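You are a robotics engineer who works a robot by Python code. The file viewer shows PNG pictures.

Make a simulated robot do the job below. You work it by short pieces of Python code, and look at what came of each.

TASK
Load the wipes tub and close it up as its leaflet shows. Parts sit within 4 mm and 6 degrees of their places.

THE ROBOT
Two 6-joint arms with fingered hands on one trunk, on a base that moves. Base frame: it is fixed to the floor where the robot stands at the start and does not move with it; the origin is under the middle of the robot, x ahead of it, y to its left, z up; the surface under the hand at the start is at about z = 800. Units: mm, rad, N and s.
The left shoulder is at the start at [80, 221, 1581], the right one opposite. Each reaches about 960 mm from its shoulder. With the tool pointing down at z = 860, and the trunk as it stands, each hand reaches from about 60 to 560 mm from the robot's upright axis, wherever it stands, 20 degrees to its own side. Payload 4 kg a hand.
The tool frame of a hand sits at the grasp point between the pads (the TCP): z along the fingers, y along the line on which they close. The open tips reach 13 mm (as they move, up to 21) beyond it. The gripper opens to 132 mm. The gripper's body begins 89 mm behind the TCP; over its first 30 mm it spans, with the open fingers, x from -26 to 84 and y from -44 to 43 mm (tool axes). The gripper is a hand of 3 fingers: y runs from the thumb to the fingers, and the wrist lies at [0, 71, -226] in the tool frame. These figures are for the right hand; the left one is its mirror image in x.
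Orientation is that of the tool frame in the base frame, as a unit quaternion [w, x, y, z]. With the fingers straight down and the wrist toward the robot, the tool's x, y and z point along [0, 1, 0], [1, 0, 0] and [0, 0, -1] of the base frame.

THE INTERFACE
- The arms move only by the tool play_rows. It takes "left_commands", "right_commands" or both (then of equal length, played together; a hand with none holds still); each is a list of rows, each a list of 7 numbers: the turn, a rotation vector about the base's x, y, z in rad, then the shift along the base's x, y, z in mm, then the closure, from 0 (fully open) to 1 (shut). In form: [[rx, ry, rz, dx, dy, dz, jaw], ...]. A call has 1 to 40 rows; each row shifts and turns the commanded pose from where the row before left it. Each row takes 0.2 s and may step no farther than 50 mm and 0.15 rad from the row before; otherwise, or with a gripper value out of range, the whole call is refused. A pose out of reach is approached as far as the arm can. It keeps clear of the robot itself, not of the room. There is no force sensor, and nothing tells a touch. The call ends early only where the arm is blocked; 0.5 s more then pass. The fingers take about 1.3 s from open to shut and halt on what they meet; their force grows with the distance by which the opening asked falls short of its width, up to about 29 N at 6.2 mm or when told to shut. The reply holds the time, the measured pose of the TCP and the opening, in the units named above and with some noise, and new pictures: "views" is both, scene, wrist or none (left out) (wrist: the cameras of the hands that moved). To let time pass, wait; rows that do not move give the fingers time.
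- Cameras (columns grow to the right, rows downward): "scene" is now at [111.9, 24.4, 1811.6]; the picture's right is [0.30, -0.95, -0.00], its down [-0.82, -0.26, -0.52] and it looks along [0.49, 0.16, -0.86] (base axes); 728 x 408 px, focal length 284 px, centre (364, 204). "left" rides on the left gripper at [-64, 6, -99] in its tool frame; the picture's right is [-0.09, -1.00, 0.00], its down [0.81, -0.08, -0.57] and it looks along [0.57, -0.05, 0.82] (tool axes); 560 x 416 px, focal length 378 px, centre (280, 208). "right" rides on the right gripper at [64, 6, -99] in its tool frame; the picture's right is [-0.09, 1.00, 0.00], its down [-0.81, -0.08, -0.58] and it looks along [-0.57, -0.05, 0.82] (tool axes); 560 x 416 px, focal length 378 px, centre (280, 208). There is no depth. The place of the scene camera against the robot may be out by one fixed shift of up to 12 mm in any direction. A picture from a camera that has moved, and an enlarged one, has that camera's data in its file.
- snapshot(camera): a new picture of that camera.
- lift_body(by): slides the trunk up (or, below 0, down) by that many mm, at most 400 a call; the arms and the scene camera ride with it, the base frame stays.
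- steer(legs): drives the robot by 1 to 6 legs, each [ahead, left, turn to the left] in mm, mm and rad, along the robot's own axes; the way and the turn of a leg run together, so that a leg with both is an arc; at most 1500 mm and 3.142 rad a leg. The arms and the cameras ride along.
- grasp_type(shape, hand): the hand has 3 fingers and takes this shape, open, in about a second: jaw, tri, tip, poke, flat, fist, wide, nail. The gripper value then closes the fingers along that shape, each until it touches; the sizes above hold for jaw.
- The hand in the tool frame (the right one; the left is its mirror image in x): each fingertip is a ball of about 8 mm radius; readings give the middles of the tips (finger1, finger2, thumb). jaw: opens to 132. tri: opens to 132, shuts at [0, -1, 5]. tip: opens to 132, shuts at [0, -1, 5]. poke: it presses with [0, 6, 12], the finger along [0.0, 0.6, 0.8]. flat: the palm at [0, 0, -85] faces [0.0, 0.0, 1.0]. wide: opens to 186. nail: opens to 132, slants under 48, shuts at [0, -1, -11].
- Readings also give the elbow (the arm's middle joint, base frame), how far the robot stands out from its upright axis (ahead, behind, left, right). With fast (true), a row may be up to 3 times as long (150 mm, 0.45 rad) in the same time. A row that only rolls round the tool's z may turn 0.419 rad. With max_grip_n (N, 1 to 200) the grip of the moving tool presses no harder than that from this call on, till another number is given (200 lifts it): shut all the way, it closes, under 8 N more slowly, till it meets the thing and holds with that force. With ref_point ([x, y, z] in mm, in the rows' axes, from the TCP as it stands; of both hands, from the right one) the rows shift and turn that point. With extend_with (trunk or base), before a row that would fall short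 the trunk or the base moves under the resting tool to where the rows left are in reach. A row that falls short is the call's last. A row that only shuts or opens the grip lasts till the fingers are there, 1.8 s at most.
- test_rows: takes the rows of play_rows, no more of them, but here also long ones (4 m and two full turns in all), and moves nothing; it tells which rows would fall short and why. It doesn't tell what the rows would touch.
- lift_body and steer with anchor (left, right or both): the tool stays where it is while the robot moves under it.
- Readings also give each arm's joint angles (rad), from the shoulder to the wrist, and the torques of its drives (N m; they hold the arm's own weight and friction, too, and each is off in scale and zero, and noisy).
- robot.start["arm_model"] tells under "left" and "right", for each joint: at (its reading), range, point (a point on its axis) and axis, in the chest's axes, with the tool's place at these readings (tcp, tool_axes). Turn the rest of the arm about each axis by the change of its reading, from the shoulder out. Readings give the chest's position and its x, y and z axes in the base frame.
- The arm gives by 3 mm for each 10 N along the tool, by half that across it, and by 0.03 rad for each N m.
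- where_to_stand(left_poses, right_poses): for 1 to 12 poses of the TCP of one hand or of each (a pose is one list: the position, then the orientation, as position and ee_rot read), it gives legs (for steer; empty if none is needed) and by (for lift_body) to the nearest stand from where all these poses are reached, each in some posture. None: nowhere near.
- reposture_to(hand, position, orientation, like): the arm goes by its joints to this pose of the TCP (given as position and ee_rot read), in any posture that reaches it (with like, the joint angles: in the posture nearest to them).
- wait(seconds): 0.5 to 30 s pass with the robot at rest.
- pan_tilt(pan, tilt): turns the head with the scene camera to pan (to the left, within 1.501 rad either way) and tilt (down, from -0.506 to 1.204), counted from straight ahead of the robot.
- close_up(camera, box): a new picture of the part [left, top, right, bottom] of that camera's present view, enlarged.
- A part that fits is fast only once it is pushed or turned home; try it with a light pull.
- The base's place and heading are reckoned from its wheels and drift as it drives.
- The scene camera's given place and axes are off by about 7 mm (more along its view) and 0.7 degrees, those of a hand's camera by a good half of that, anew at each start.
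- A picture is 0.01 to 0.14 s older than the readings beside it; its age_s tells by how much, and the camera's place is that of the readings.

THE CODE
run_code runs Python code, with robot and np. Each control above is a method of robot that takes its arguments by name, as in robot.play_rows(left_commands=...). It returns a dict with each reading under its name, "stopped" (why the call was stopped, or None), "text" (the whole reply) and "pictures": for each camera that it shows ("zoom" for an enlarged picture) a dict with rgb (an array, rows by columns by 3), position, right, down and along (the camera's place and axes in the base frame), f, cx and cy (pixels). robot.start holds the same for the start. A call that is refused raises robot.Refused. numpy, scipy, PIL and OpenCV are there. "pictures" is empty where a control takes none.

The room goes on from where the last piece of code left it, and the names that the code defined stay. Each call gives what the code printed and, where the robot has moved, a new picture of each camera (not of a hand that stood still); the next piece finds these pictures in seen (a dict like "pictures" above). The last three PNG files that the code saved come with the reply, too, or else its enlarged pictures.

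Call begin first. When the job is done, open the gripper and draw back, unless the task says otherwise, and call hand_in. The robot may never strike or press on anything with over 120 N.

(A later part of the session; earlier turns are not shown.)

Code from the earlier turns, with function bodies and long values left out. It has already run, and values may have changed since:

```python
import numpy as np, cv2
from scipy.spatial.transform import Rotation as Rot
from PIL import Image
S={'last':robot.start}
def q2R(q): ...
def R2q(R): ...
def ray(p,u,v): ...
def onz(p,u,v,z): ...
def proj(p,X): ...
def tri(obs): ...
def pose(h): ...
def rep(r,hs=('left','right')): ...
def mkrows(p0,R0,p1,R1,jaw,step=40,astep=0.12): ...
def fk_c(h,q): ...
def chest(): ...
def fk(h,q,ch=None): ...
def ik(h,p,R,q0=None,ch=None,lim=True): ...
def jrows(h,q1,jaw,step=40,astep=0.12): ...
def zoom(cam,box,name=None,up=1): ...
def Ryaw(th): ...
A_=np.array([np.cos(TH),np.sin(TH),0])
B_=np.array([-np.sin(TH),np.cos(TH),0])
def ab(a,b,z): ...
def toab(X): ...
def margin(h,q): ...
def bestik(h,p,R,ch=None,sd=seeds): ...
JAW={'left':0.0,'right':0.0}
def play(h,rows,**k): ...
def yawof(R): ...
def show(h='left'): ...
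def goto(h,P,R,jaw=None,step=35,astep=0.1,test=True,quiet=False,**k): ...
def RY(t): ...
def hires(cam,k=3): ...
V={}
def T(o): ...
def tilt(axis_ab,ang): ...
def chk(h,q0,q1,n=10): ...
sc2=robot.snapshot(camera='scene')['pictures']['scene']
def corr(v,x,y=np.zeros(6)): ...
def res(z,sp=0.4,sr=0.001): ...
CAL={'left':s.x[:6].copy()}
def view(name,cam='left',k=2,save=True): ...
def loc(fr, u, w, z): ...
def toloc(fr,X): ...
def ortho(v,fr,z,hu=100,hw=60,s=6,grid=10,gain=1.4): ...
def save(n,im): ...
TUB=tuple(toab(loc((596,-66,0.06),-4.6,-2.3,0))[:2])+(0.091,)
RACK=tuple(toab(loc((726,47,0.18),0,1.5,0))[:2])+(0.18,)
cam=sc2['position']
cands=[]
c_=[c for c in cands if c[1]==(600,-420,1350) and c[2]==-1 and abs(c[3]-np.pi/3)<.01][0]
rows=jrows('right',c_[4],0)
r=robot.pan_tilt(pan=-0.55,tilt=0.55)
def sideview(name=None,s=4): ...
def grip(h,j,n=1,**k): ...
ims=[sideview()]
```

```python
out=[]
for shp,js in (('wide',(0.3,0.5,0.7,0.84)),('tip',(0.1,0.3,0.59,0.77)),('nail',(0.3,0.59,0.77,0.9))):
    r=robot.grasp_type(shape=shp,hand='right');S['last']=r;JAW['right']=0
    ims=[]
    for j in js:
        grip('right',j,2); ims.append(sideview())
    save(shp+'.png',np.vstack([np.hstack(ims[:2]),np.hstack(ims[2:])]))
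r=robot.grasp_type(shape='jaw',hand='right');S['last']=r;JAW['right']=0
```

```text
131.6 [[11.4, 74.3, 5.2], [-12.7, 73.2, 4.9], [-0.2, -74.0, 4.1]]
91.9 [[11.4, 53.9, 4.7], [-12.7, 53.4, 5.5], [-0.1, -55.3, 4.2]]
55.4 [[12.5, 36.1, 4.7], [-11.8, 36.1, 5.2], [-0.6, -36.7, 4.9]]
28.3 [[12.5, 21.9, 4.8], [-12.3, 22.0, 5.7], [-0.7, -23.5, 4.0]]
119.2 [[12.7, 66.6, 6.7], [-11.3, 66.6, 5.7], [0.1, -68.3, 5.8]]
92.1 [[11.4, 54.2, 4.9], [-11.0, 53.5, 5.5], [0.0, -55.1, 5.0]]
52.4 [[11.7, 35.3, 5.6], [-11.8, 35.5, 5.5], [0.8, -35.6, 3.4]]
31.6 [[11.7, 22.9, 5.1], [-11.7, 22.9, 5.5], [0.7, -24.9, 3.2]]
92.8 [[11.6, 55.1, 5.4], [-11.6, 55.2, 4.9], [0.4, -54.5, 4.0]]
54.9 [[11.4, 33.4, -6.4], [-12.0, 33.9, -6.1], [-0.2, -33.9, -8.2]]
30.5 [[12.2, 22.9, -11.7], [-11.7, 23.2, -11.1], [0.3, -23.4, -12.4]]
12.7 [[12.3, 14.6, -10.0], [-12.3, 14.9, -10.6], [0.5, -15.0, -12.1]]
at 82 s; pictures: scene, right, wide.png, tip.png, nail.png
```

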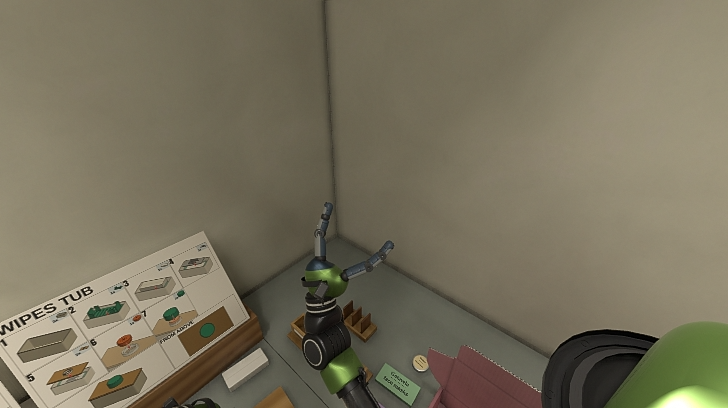

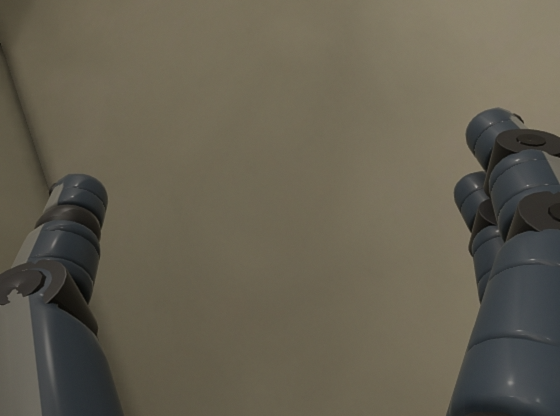

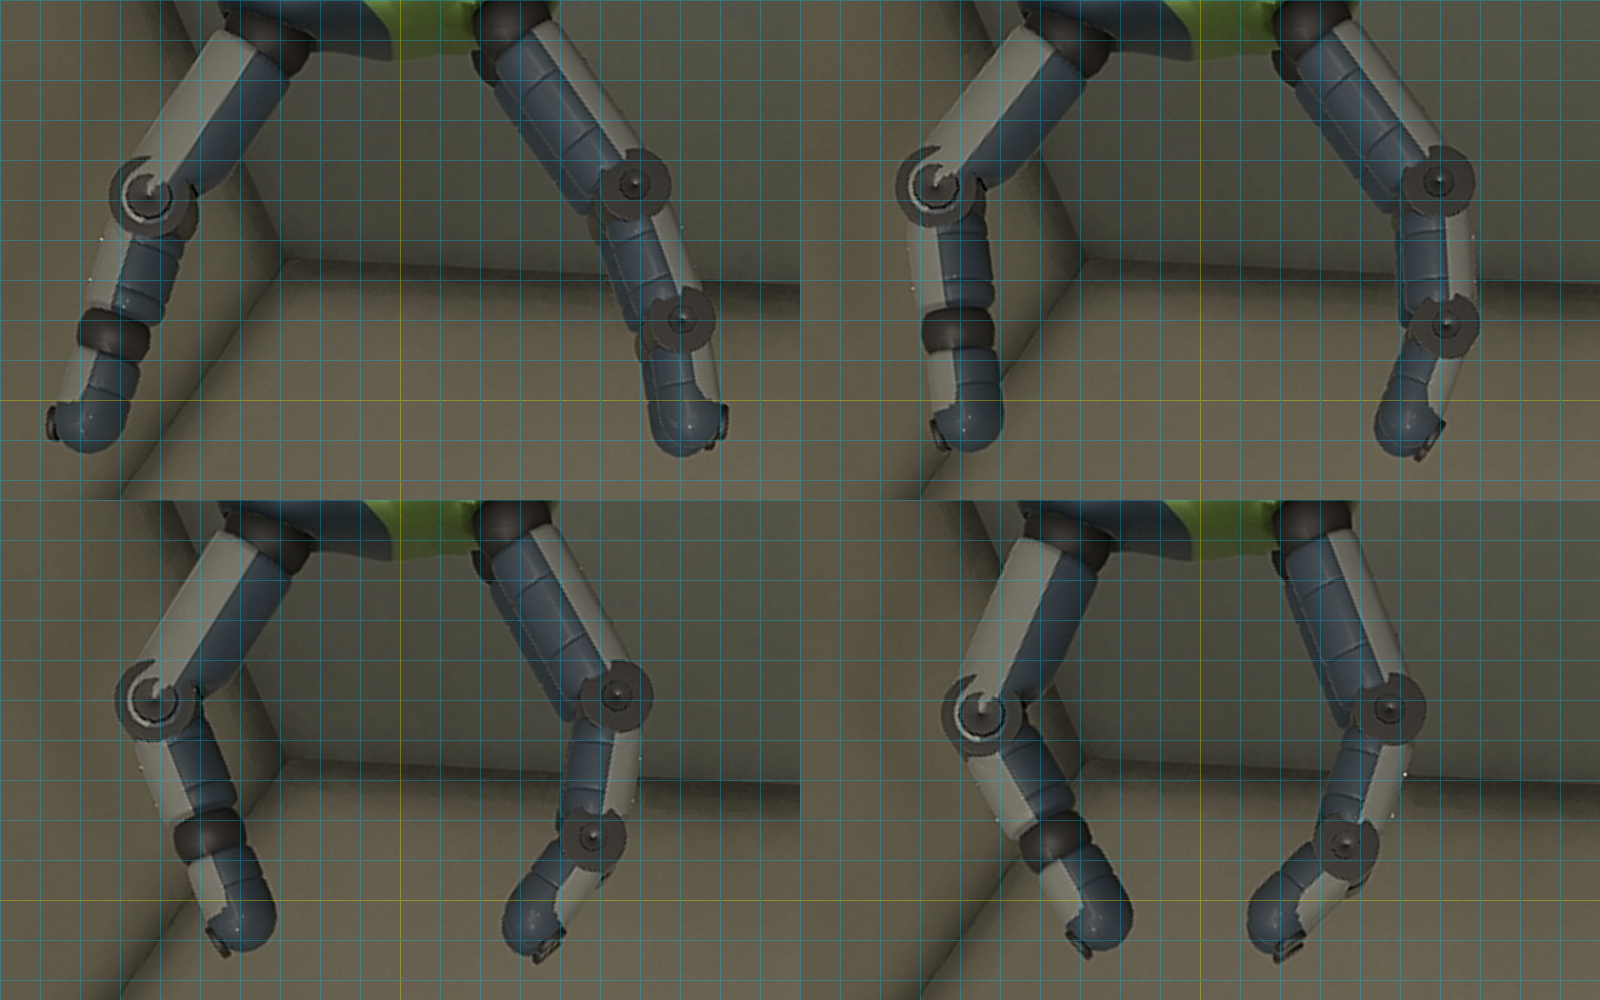

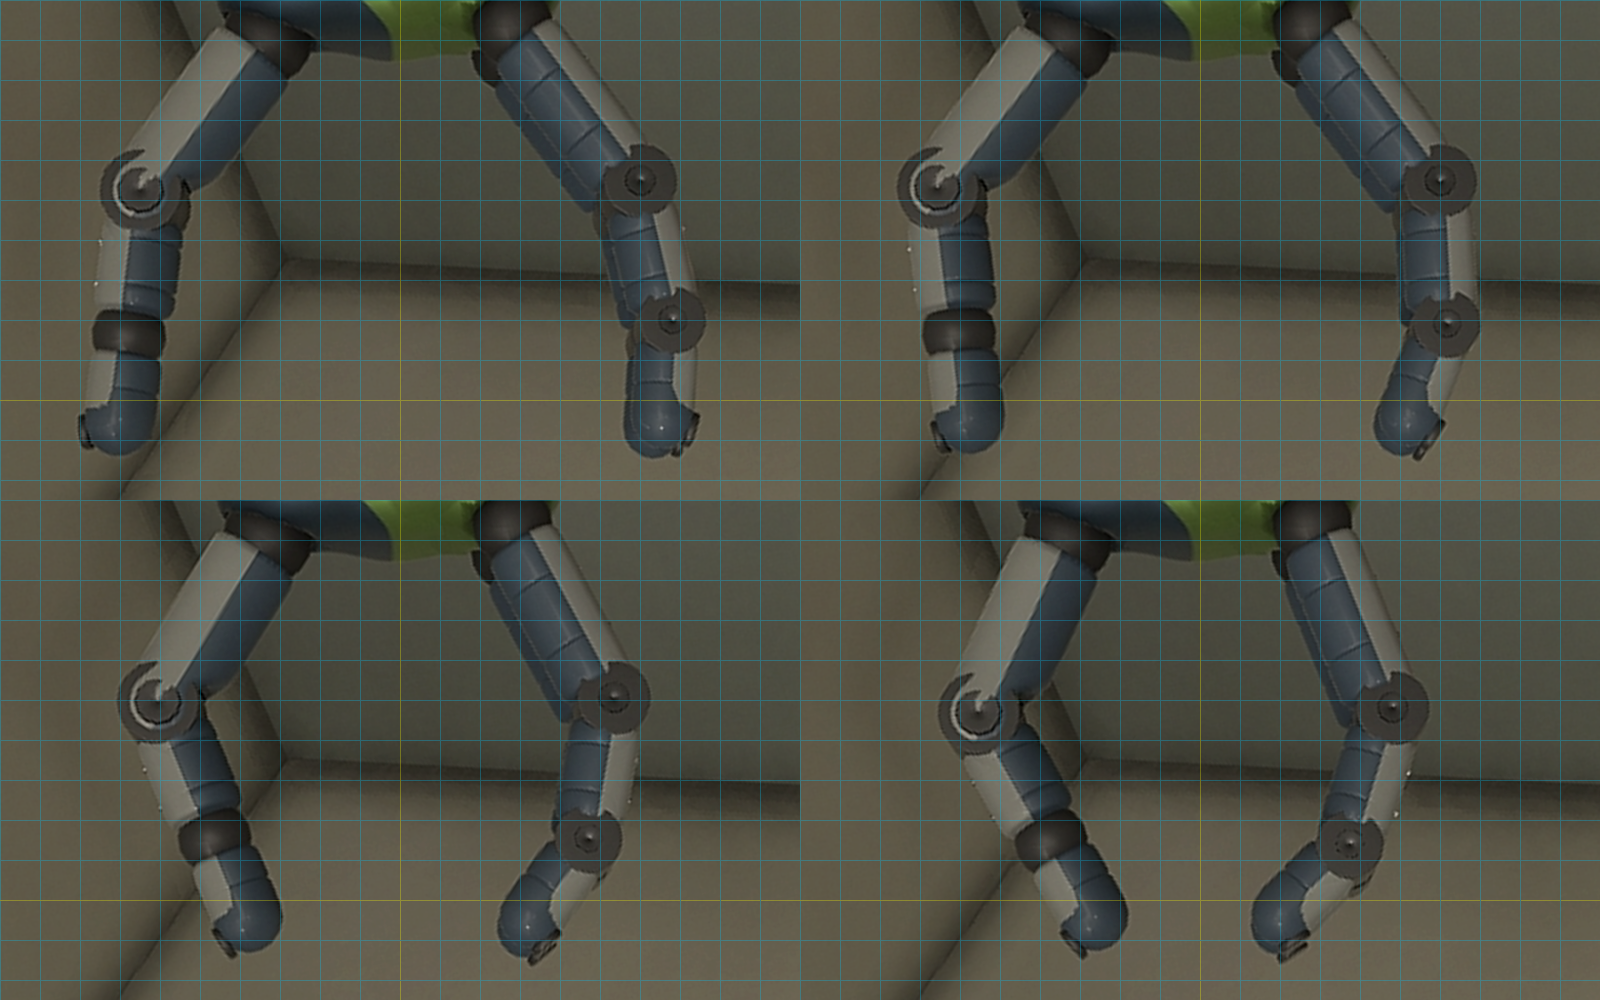

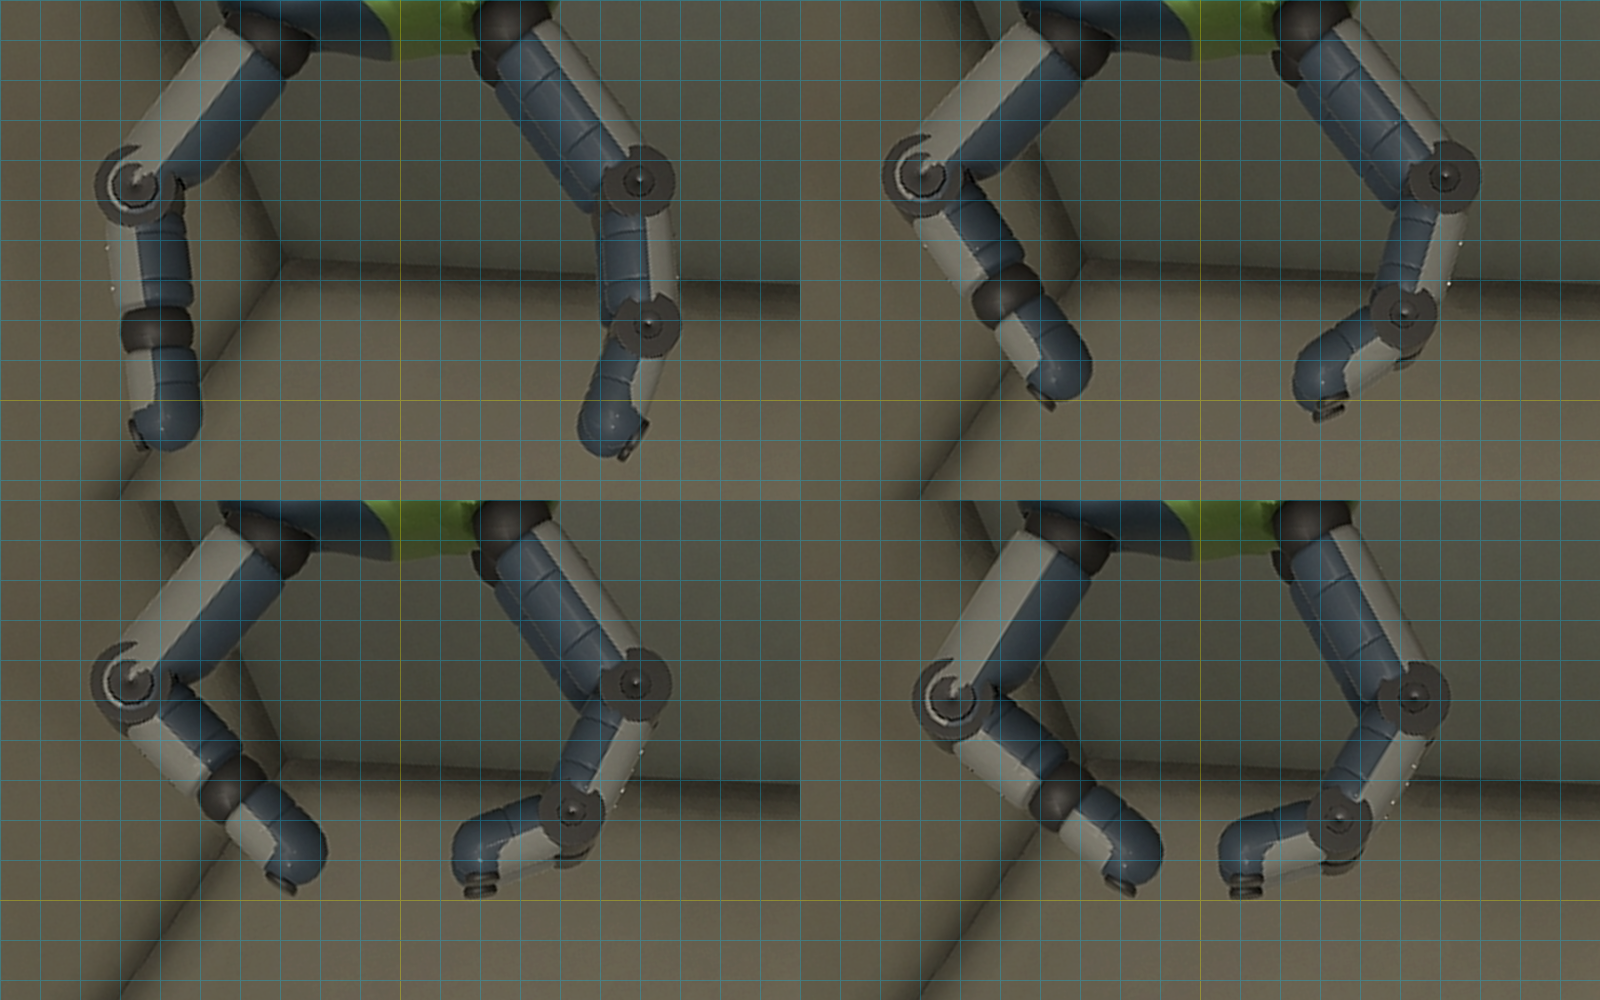

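```python
r=robot.pan_tilt(pan=0.15,tilt=1.05);S['last']=r
def ov(fr,u,w,z): return tuple(toab(loc(fr,u,w,z)))
def meas(h='left',n=2):
    P=[];Rs=[]
    for i in range(n):
        r=robot.wait(seconds=0.5);S['last']=r;p,R=pose(h);P.append(p);Rs.append(R.as_quat())
    return np.mean(P,0),Rot.from_quat(Rs).mean()
def err(h,P,R,n=1):
    p,R0=meas(h,n); return ab(*P)-p,(R*R0.inv()).as_rotvec()
Rr=RY(np.pi/2+RACK[2])
goto('left',ov(RACK,0,0,900),Rr,jaw=0.42)
for i in range(4):
    e,w=err('left',ov(RACK,0,0,900),Rr);print(toab(e).round(2),(w*1000).round(1))
play('left',[list(w)+list(e)+[JAW['left']]])
for i in range(3):
    e,w=err('left',ov(RACK,0,0,900),Rr);print(toab(e).round(2),(w*1000).round(1))
view('r1')
for n,o in dict(tabA=dict(v2=(281,250),v8=(298,424)),tabB=dict(v2=(334,489),v8=(619,437)),tabC=dict(v2=(494,490),v8=(639,279)),wallL=dict(v2=(303,187),v8=(268,401)),wallR=dict(v2=(365,511),v8=(642,418))).items():
    X,e=tri([(V[k],*uv) for k,uv in o.items()]);print(n,toloc(RACK,X).round(1),e)
```

```text
left ab [729.3  47.4 901.3] yaw 1.747 zdir [-0.004 -0.006 -1.   ] open 66.6 j [ 0.11   0.038  1.908  0.651 -1.635  2.087] chz 1411.4
[-2.6  -1.97 -1.3 ] [ 4.8 -2.9  4.3]
[-2.48 -1.9  -1.3 ] [ 4.8 -2.9  4.3]
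[-2.48 -1.9  -1.3 ] [ 4.8 -2.9  4.3]
[-2.48 -1.9  -1.3 ] [ 4.8 -2.9  4.3]
[0.44 1.37 2.  ] [-4.8  2.9  0.4]
[0.44 1.37 2.  ] [-4.8  2.9  0.4]
[0.44 1.37 2.  ] [-4.8  2.9  0.4]
tabA [ 50.  -22.1 857.5] [[9.1, -5.3], [3.1, 8.4]]
tabB [-56.8 -31.4 839.7] [[-0.3, 0.3], [-0.1, -0.4]]
tabC [-56.7  30.1 839.5] [[-0.4, 0.3], [-0.2, -0.5]]
wallL [ 63.2 -18.5 846.5] [[1.9, -1.1], [0.7, 1.7]]
wallR [-63.2 -19.2 844.9] [[-0.1, 0.1], [-0.0, -0.1]]
at 90 s; pictures: scene, left, r1.png
```

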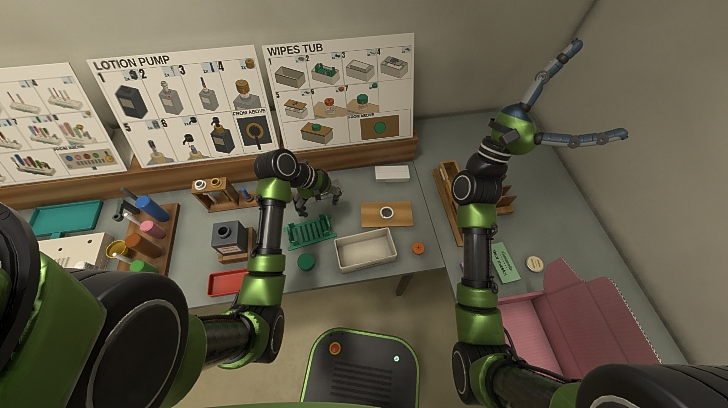

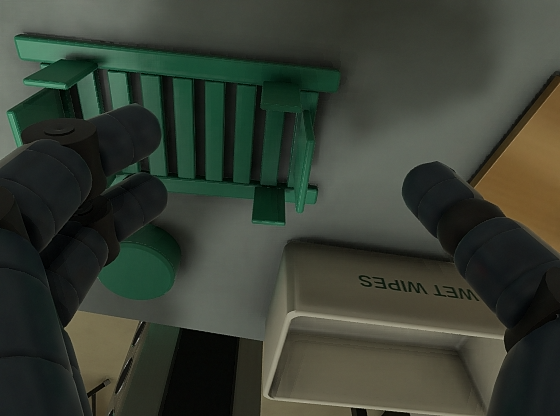

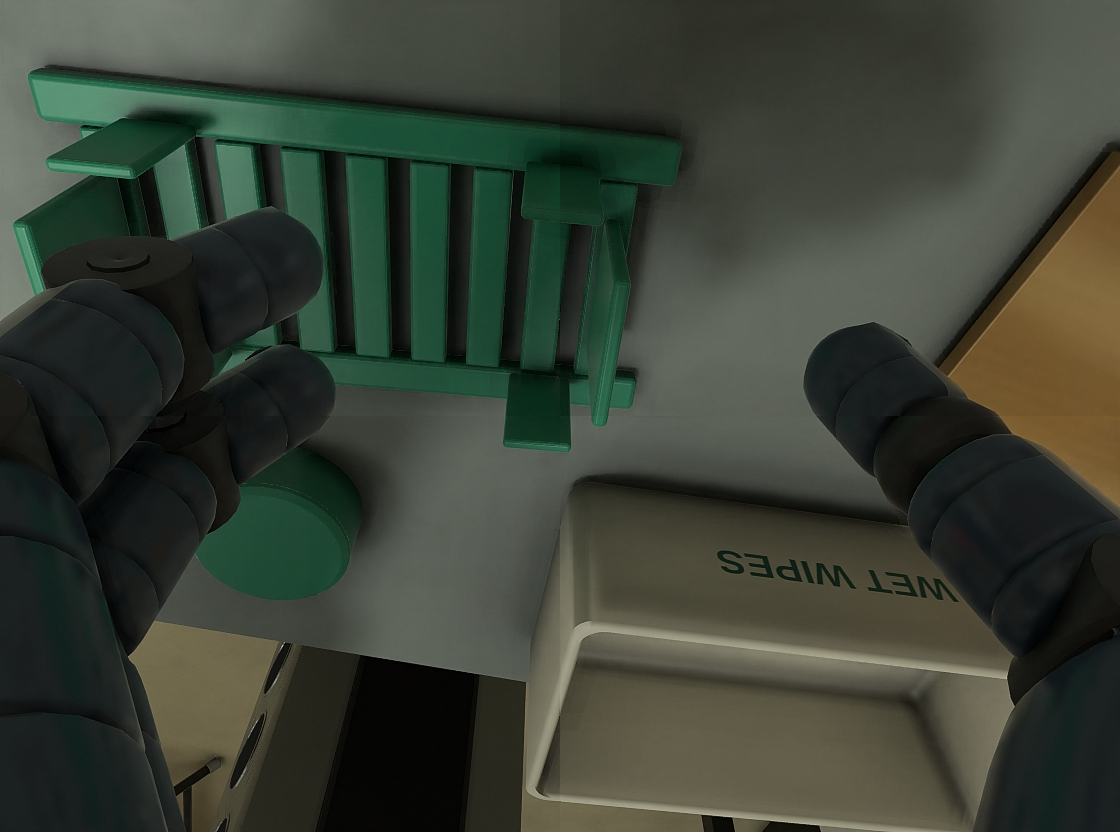

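```python
print(S['last']['left_opening'],S['last']['left_fingertips'])
for i in range(6):
    p,R0=pose('left'); e=ab(*ov(RACK,0,0,900))-p; w=(Rr*R0.inv()).as_rotvec()
    print(toab(e).round(2),(w*1000).round(1),S['last']['left_joint angles'],S['last']['chest position'])
    play('left',[list(w*.5)+list(e*.5)+[JAW['left']]]); meas('left',1)
```

```text
76.0 [[-10.9, 45.8, 4.8], [11.8, 45.4, 4.6], [-0.1, -46.9, 3.7]]
[0.44 1.37 2.  ] [-4.8  2.9  0.4] [0.099, 0.028, 0.0, 1.911, 0.635, -1.618, 2.091] [187.4, 65.0, 1411.4]
[-0.93  0.02  0.7 ] [-4.8  2.9  0.4] [0.101, 0.031, 0.0, 1.909, 0.637, -1.62, 2.089] [187.4, 64.9, 1411.4]
[-1.53  0.11  0.3 ] [-4.8  2.9  0.4] [0.101, 0.028, 0.0, 1.913, 0.637, -1.62, 2.091] [187.4, 65.0, 1411.4]
[2.83 0.31 0.  ] [5.3 3.4 0.4] [0.105, 0.023, 0.0, 1.918, 0.646, -1.621, 2.091] [187.4, 65.0, 1411.4]
[-0.08  0.07  0.5 ] [ 7.7 -6.3  0.4] [0.106, 0.033, 0.0, 1.906, 0.648, -1.628, 2.094] [187.4, 65.0, 1411.4]
[0.13 0.74 1.5 ] [-3.9 -1.   0.4] [0.101, 0.03, 0.0, 1.909, 0.637, -1.621, 2.093] [187.5, 65.0, 1411.4]
at 97 s; pictures: scene
```

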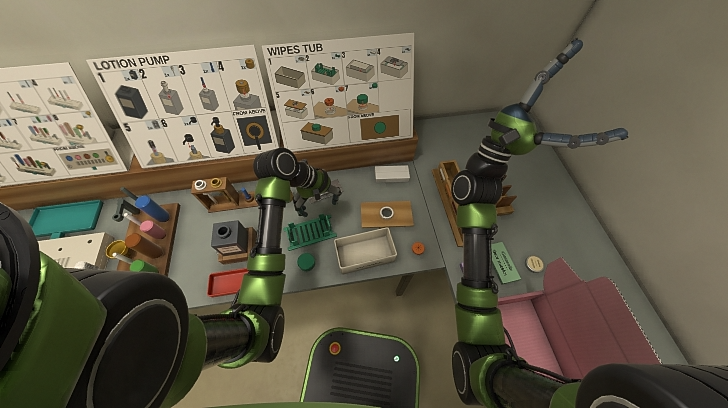

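```python
def fine(h,P,R,tol=0.7,n=6,g=0.8,atol=0.012,quiet=False,axes=(1,1,1)):
    for i in range(n+1):
        p,R0=meas(h,1); e=(ab(*P)-p)*np.array(axes); w=(R*R0.inv()).as_rotvec()
        big=np.linalg.norm(w)>atol
        if (np.linalg.norm(e)<tol and not big) or i==n: break
        play(h,[list(w*0.6 if big else w*0)+list(e*g)+[JAW[h]]])
    if not quiet: print('fine',i,'err ab',toab(e).round(1),'rot',toab(w*1000).round(0),'open',S['last'][h+'_opening'])
def lin(h,P,R=None,step=6,jaw=None,**k):
    # slow straight move, orientation command untouched unless R is given
    p0,R0=pose(h)
    rows=mkrows(p0,R0,ab(*P),R if R is not None else R0,JAW[h] if jaw is None else jaw,step,0.05)
    return play(h,rows,**k)
def rel(h,da=0,db=0,dz=0,step=6,jaw=None,**k):
    p0,_=pose(h); return lin(h,toab(p0)+[da,db,dz],None,step,jaw,**k)
def drawpts(v,X,im=None,col=(255,0,0),closed=True):
    im=v['rgb'].copy() if im is None else im
    P=proj(v,np.array(X))-.5
    cv2.polylines(im,[np.round(P*8).astype(np.int32)],closed,col,1,cv2.LINE_AA,3); return im
def rect(fr,hu,hw,z,u0=0,w0=0): return loc(fr,u0+np.array([hu,hu,-hu,-hu]),w0+np.array([hw,-hw,-hw,hw]),z)
def bright(im,g=1.5): return np.clip(im*g,0,255).astype(np.uint8)
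lin('left',ov(RACK,0,0,862),step=10); fine('left',ov(RACK,0,0,862),Rr)
lin('left',ov(RACK,0,0,843),step=5); fine('left',ov(RACK,0,0,843),Rr)
v=view('r2',save=False); im=bright(v['rgb'])
drawpts(v,rect(RACK,77.7,39.7,807),im); drawpts(v,rect(RACK,62,20,845),im,(255,255,0)); save('a.png',im)
z=zoom('scene',[275,185,355,265],'b.png',1.5)
```

```text
fine 6 err ab [-1.3  0.4  0. ] rot [-4.  0.  0.] open 76.0
fine 6 err ab [-0.3 -0.5 -1.7] rot [-4.  0.  0.] open 76.0
at 113 s; pictures: scene, left, a.png, b.png
```

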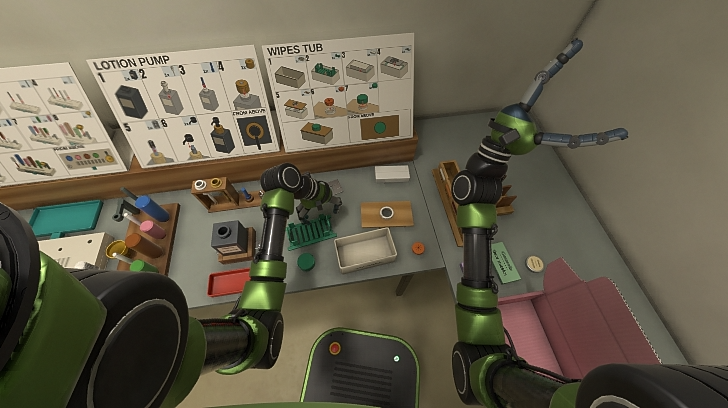

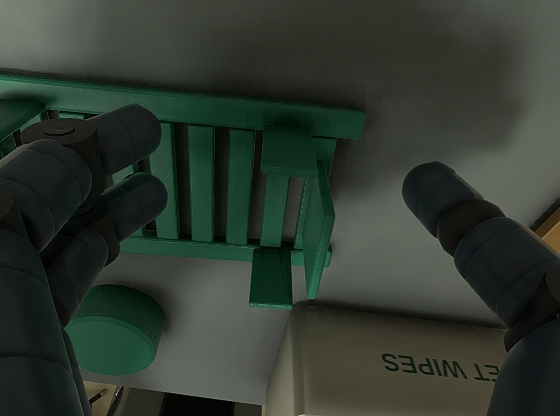

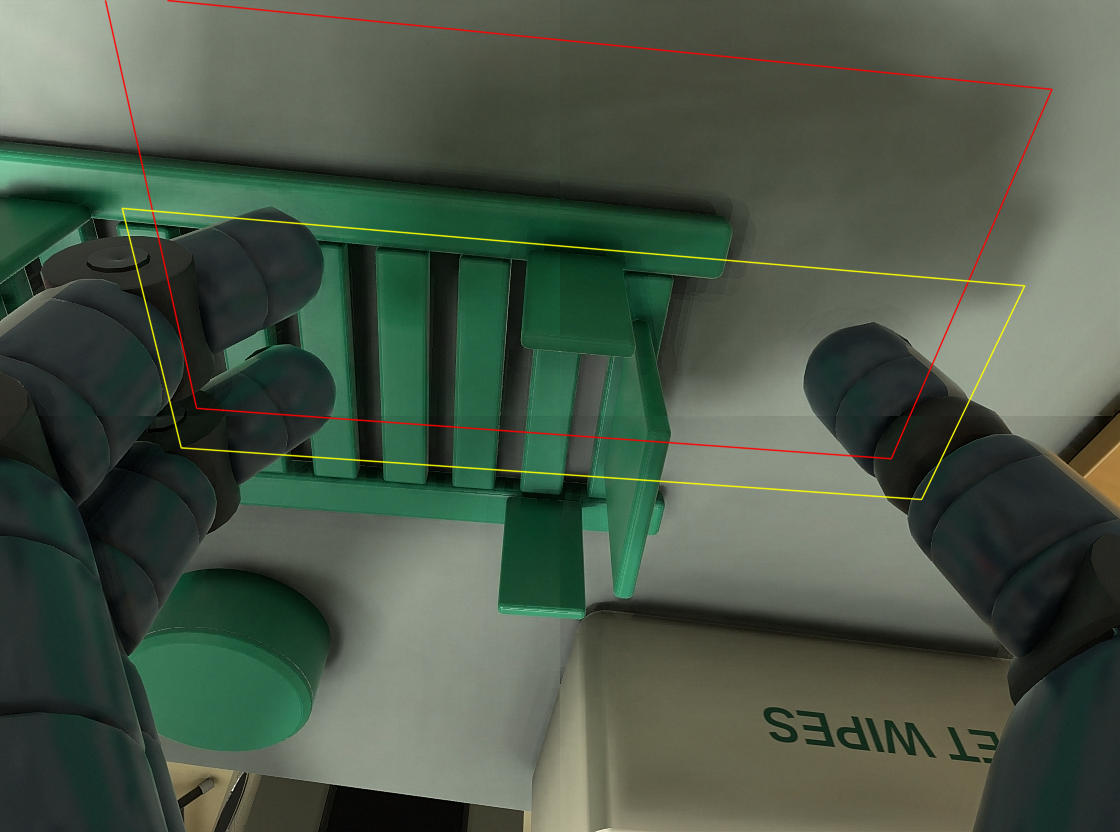

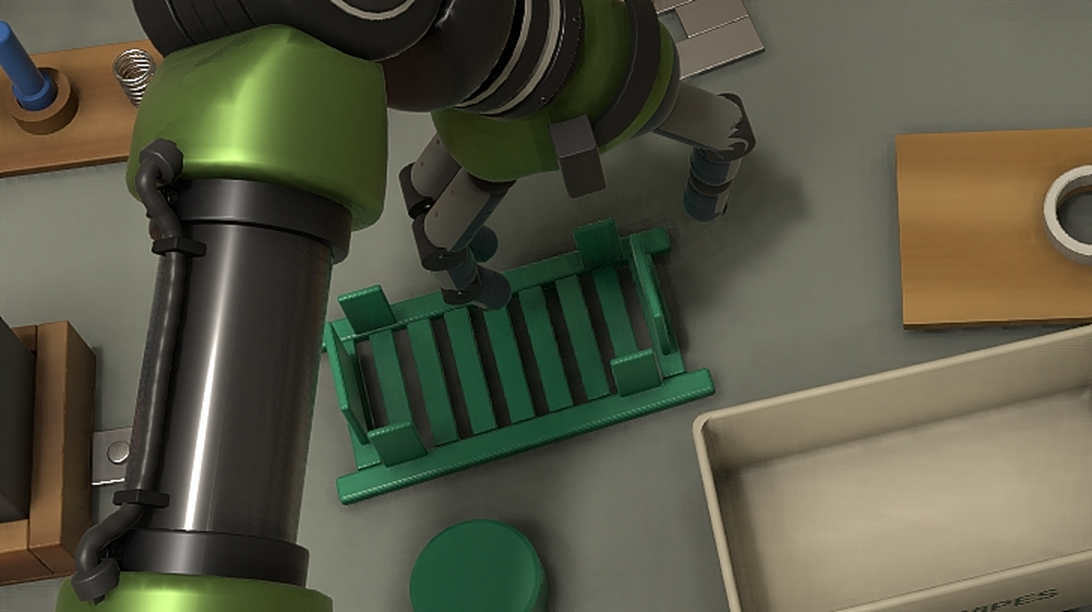

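```python
rel('left',dz=70,step=8); show()
W=(700,0,0)
save('a.png',np.vstack([np.hstack([ortho(k,W,807,200,150,2,50) for k in ks]) for ks in (('v8','v2'),('r1','r2'))]))
print(RACK, V['r1']['position'],V['r1']['tcp'][0],V['r2']['position'],V['r2']['tcp'][0], S['last']['robot x, y, heading'])
```

```text
left ab [727.5  47.6 914. ] yaw 1.750 zdir [ 0.     0.004 -1.   ] open 76.0 j [ 0.105  0.038  1.944  0.641 -1.656  2.115] chz 1411.4
(np.float64(727.4757655391821), np.float64(47.26854436013874), 0.18) [729.17  296.408 997.009] [679.7 262.1 898. ] [729.064 298.213 942.73 ] [679.8 264.1 844.7] [183.7, 64.6, 0.001]
at 115 s; pictures: scene, left, a.png
```

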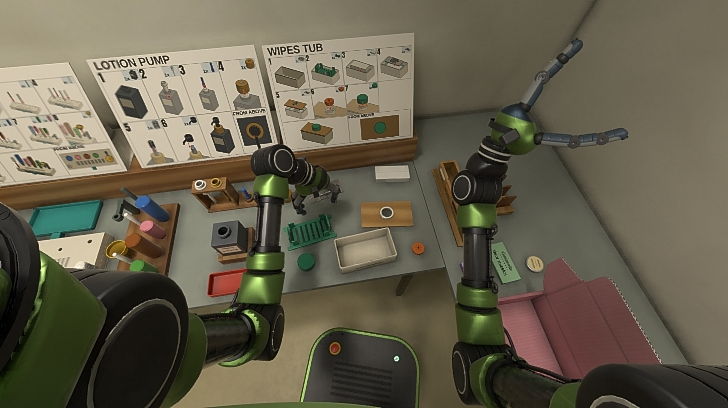

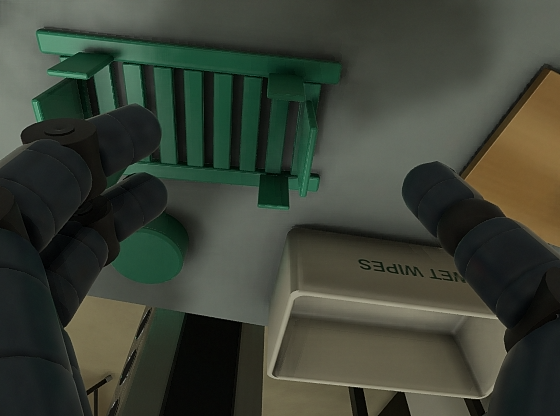

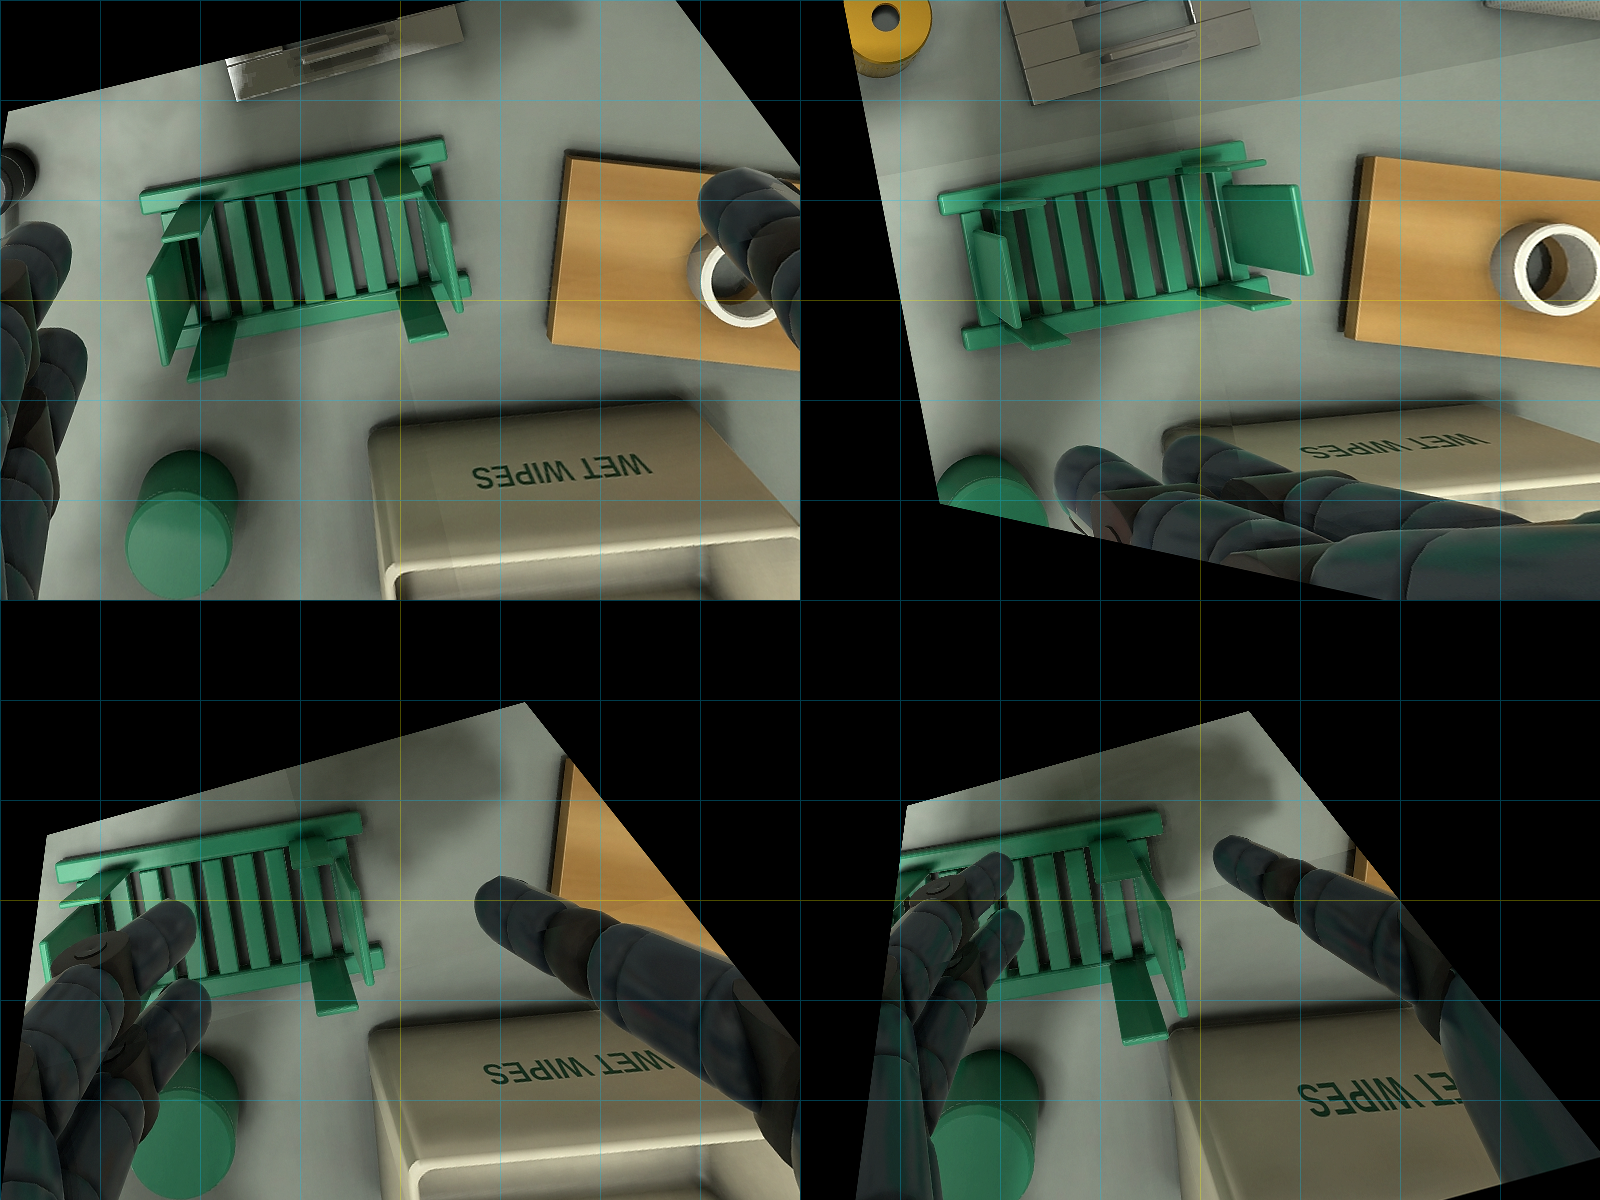

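```python
RACK=(694,90.3,0.149); Rr=RY(np.pi/2+RACK[2])
goto('left',ov(RACK,0,20,915),Rr); meas('left',1)
v=view('r3',save=False)
save('a.png',np.vstack([ortho('r3',RACK,807),ortho('r3',RACK,845)]))
```

```text
left ab [715.8  93.1 914.8] yaw 1.724 zdir [ 0.001 -0.008 -1.   ] open 76.0 j [ 0.229 -0.002  1.99   0.698 -1.745  2.014] chz 1411.4
at 117 s; pictures: scene, left, a.png
```

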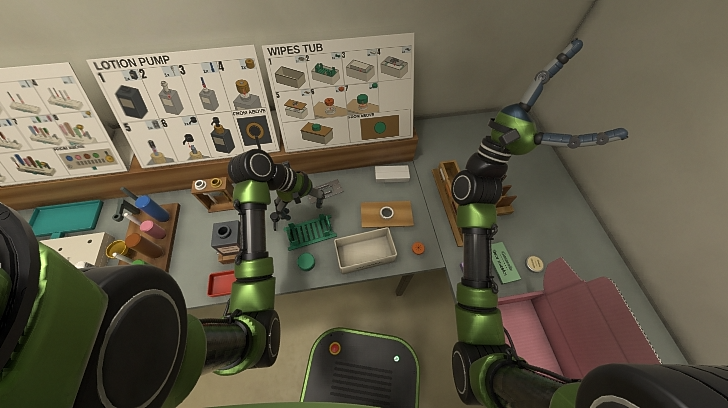

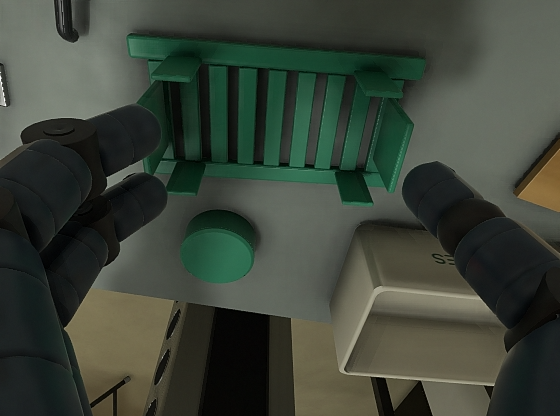

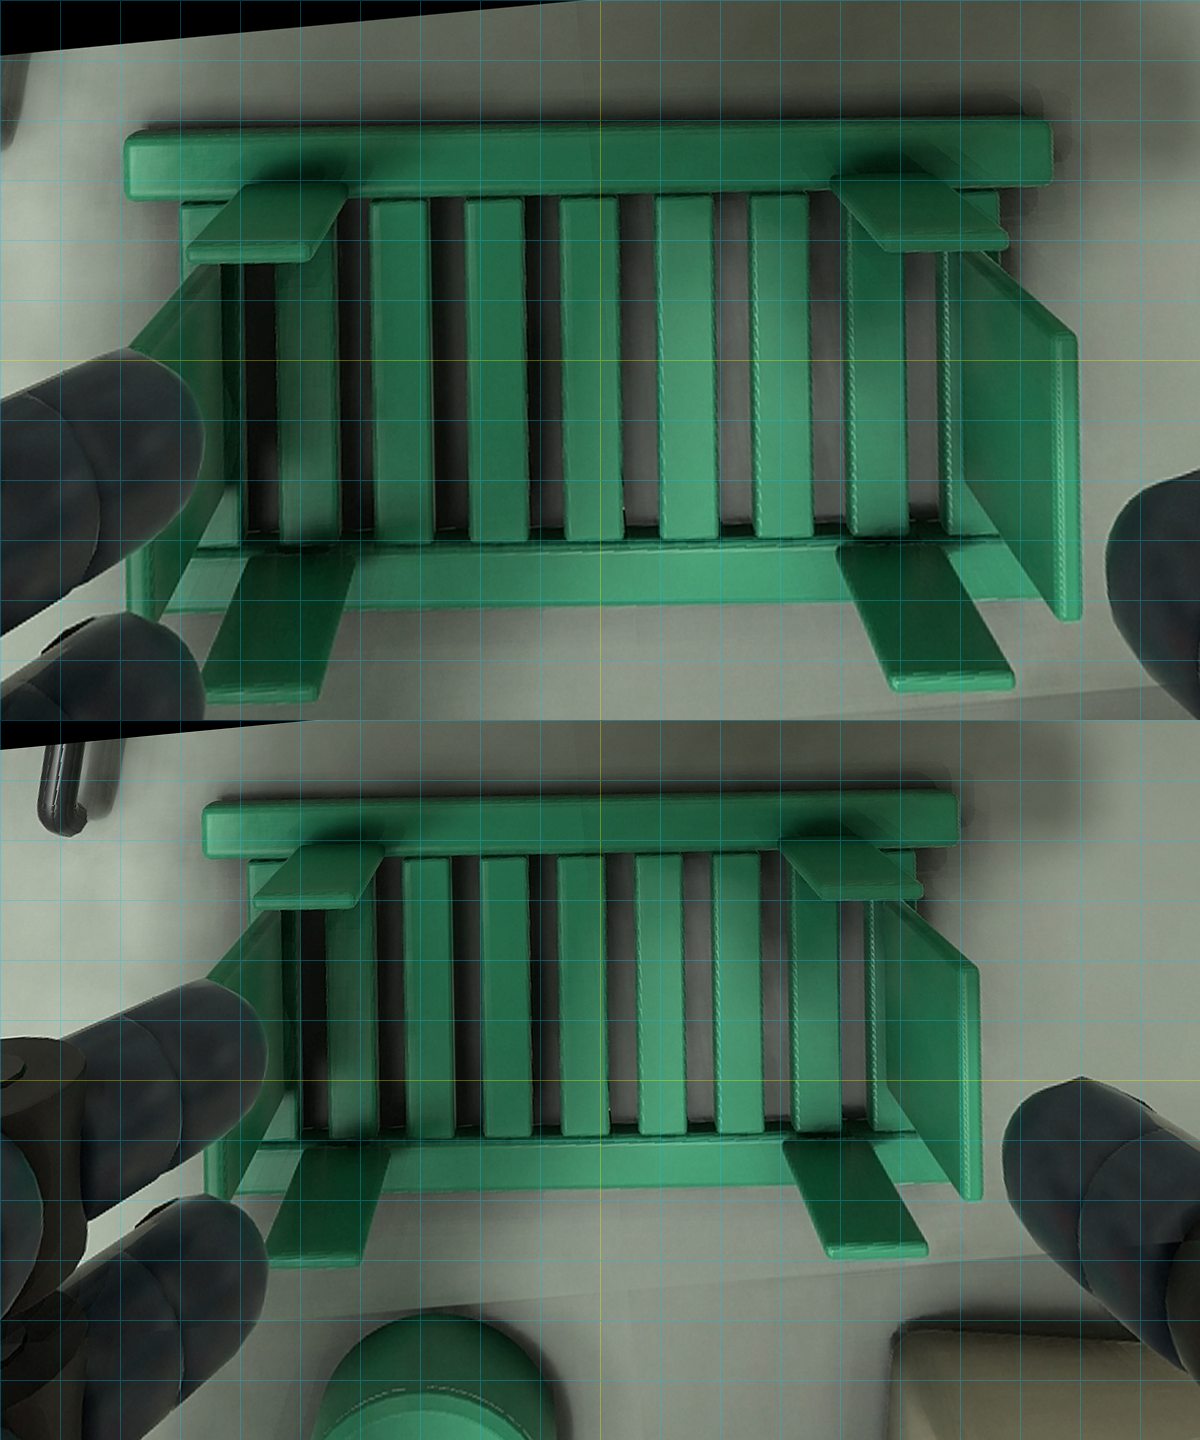

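```python
def upd(fr,du,dw,dt=0): 
    p=toab(loc(fr,du,dw,0)); return (float(p[0]),float(p[1]),fr[2]+dt)
RACK=upd(RACK,1.4,-1.2,0.016); Rr=RY(np.pi/2+RACK[2])
goto('left',ov(RACK,0,0,870),Rr,step=10); fine('left',ov(RACK,0,0,868),Rr,tol=1.0,n=3)
v=view('r4',save=False); im=bright(v['rgb'])
drawpts(v,rect(RACK,77.7,39.7,807),im); drawpts(v,rect(RACK,62,20,845),im,(255,255,0)); save('a.png',im)
```

```text
left ab [691.1  91.2 869.2] yaw 1.732 zdir [-0.004  0.    -1.   ] open 76.0 j [ 0.211 -0.093  1.95   0.674 -1.634  1.948] chz 1411.4
fine 1 err ab [ 0.5 -0.7  0.5] rot [-0. -4.  4.] open 76.0
at 120 s; pictures: scene, left, a.png
```

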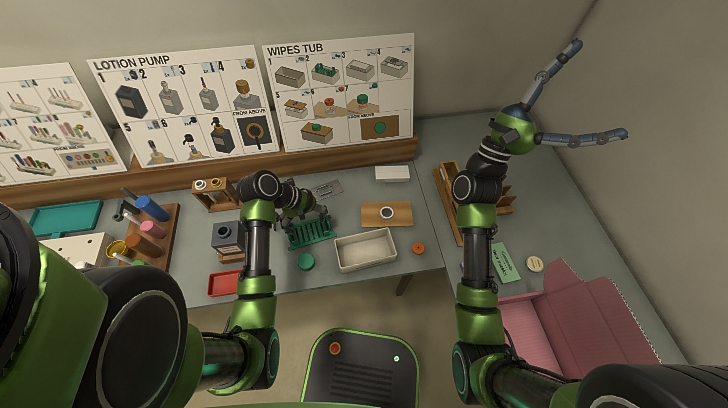

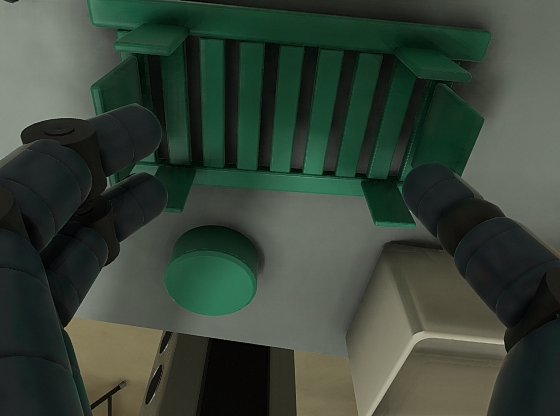

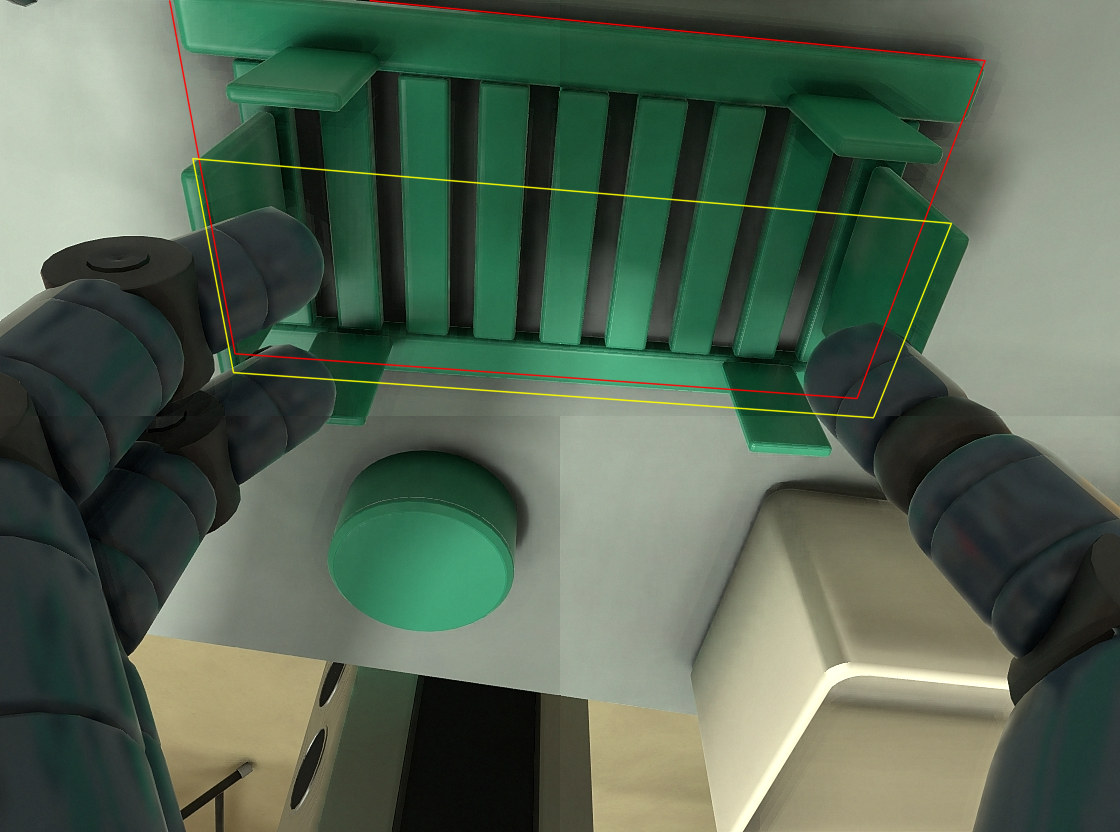

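```python
lin('left',ov(RACK,0,-0.5,843),step=5); fine('left',ov(RACK,0,-0.5,843),Rr,tol=1.0,n=3)
def JO(o): return float(np.clip(1-o/131.7,0,1))
for o in (84,89,93,97):
    grip('left',JO(o),3); print(o,S['last']['left_opening'],S['last']['left_fingertips'])
show()
v=view('r5',save=False); im=bright(v['rgb'])
drawpts(v,rect(RACK,77.7,39.7,807),im); drawpts(v,rect(RACK,62,20,845),im,(255,255,0)); save('a.png',im)
z=zoom('scene',[275,190,355,260],'b.png',1.5)
```

```text
fine 3 err ab [-0.4  2.   1.1] rot [-0. -4.  4.] open 76.0
84 82.9 [[-12.1, 49.8, 4.7], [11.7, 49.2, 5.4], [-0.1, -50.4, 3.9]]
89 85.3 [[-12.4, 49.8, 5.5], [12.0, 50.3, 5.0], [-0.5, -51.5, 4.2]]
93 89.5 [[-12.1, 52.5, 5.9], [12.1, 51.6, 6.1], [-0.1, -50.1, 5.1]]
97 90.8 [[-12.0, 55.7, 4.6], [12.2, 56.0, 5.2], [-0.3, -46.7, 5.7]]
left ab [692.7  90.7 844.2] yaw 1.730 zdir [ 0.002 -0.006 -1.   ] open 90.8 j [ 0.209 -0.099  1.883  0.677 -1.571  1.901] chz 1412.0
at 139 s; pictures: scene, left, a.png, b.png
```

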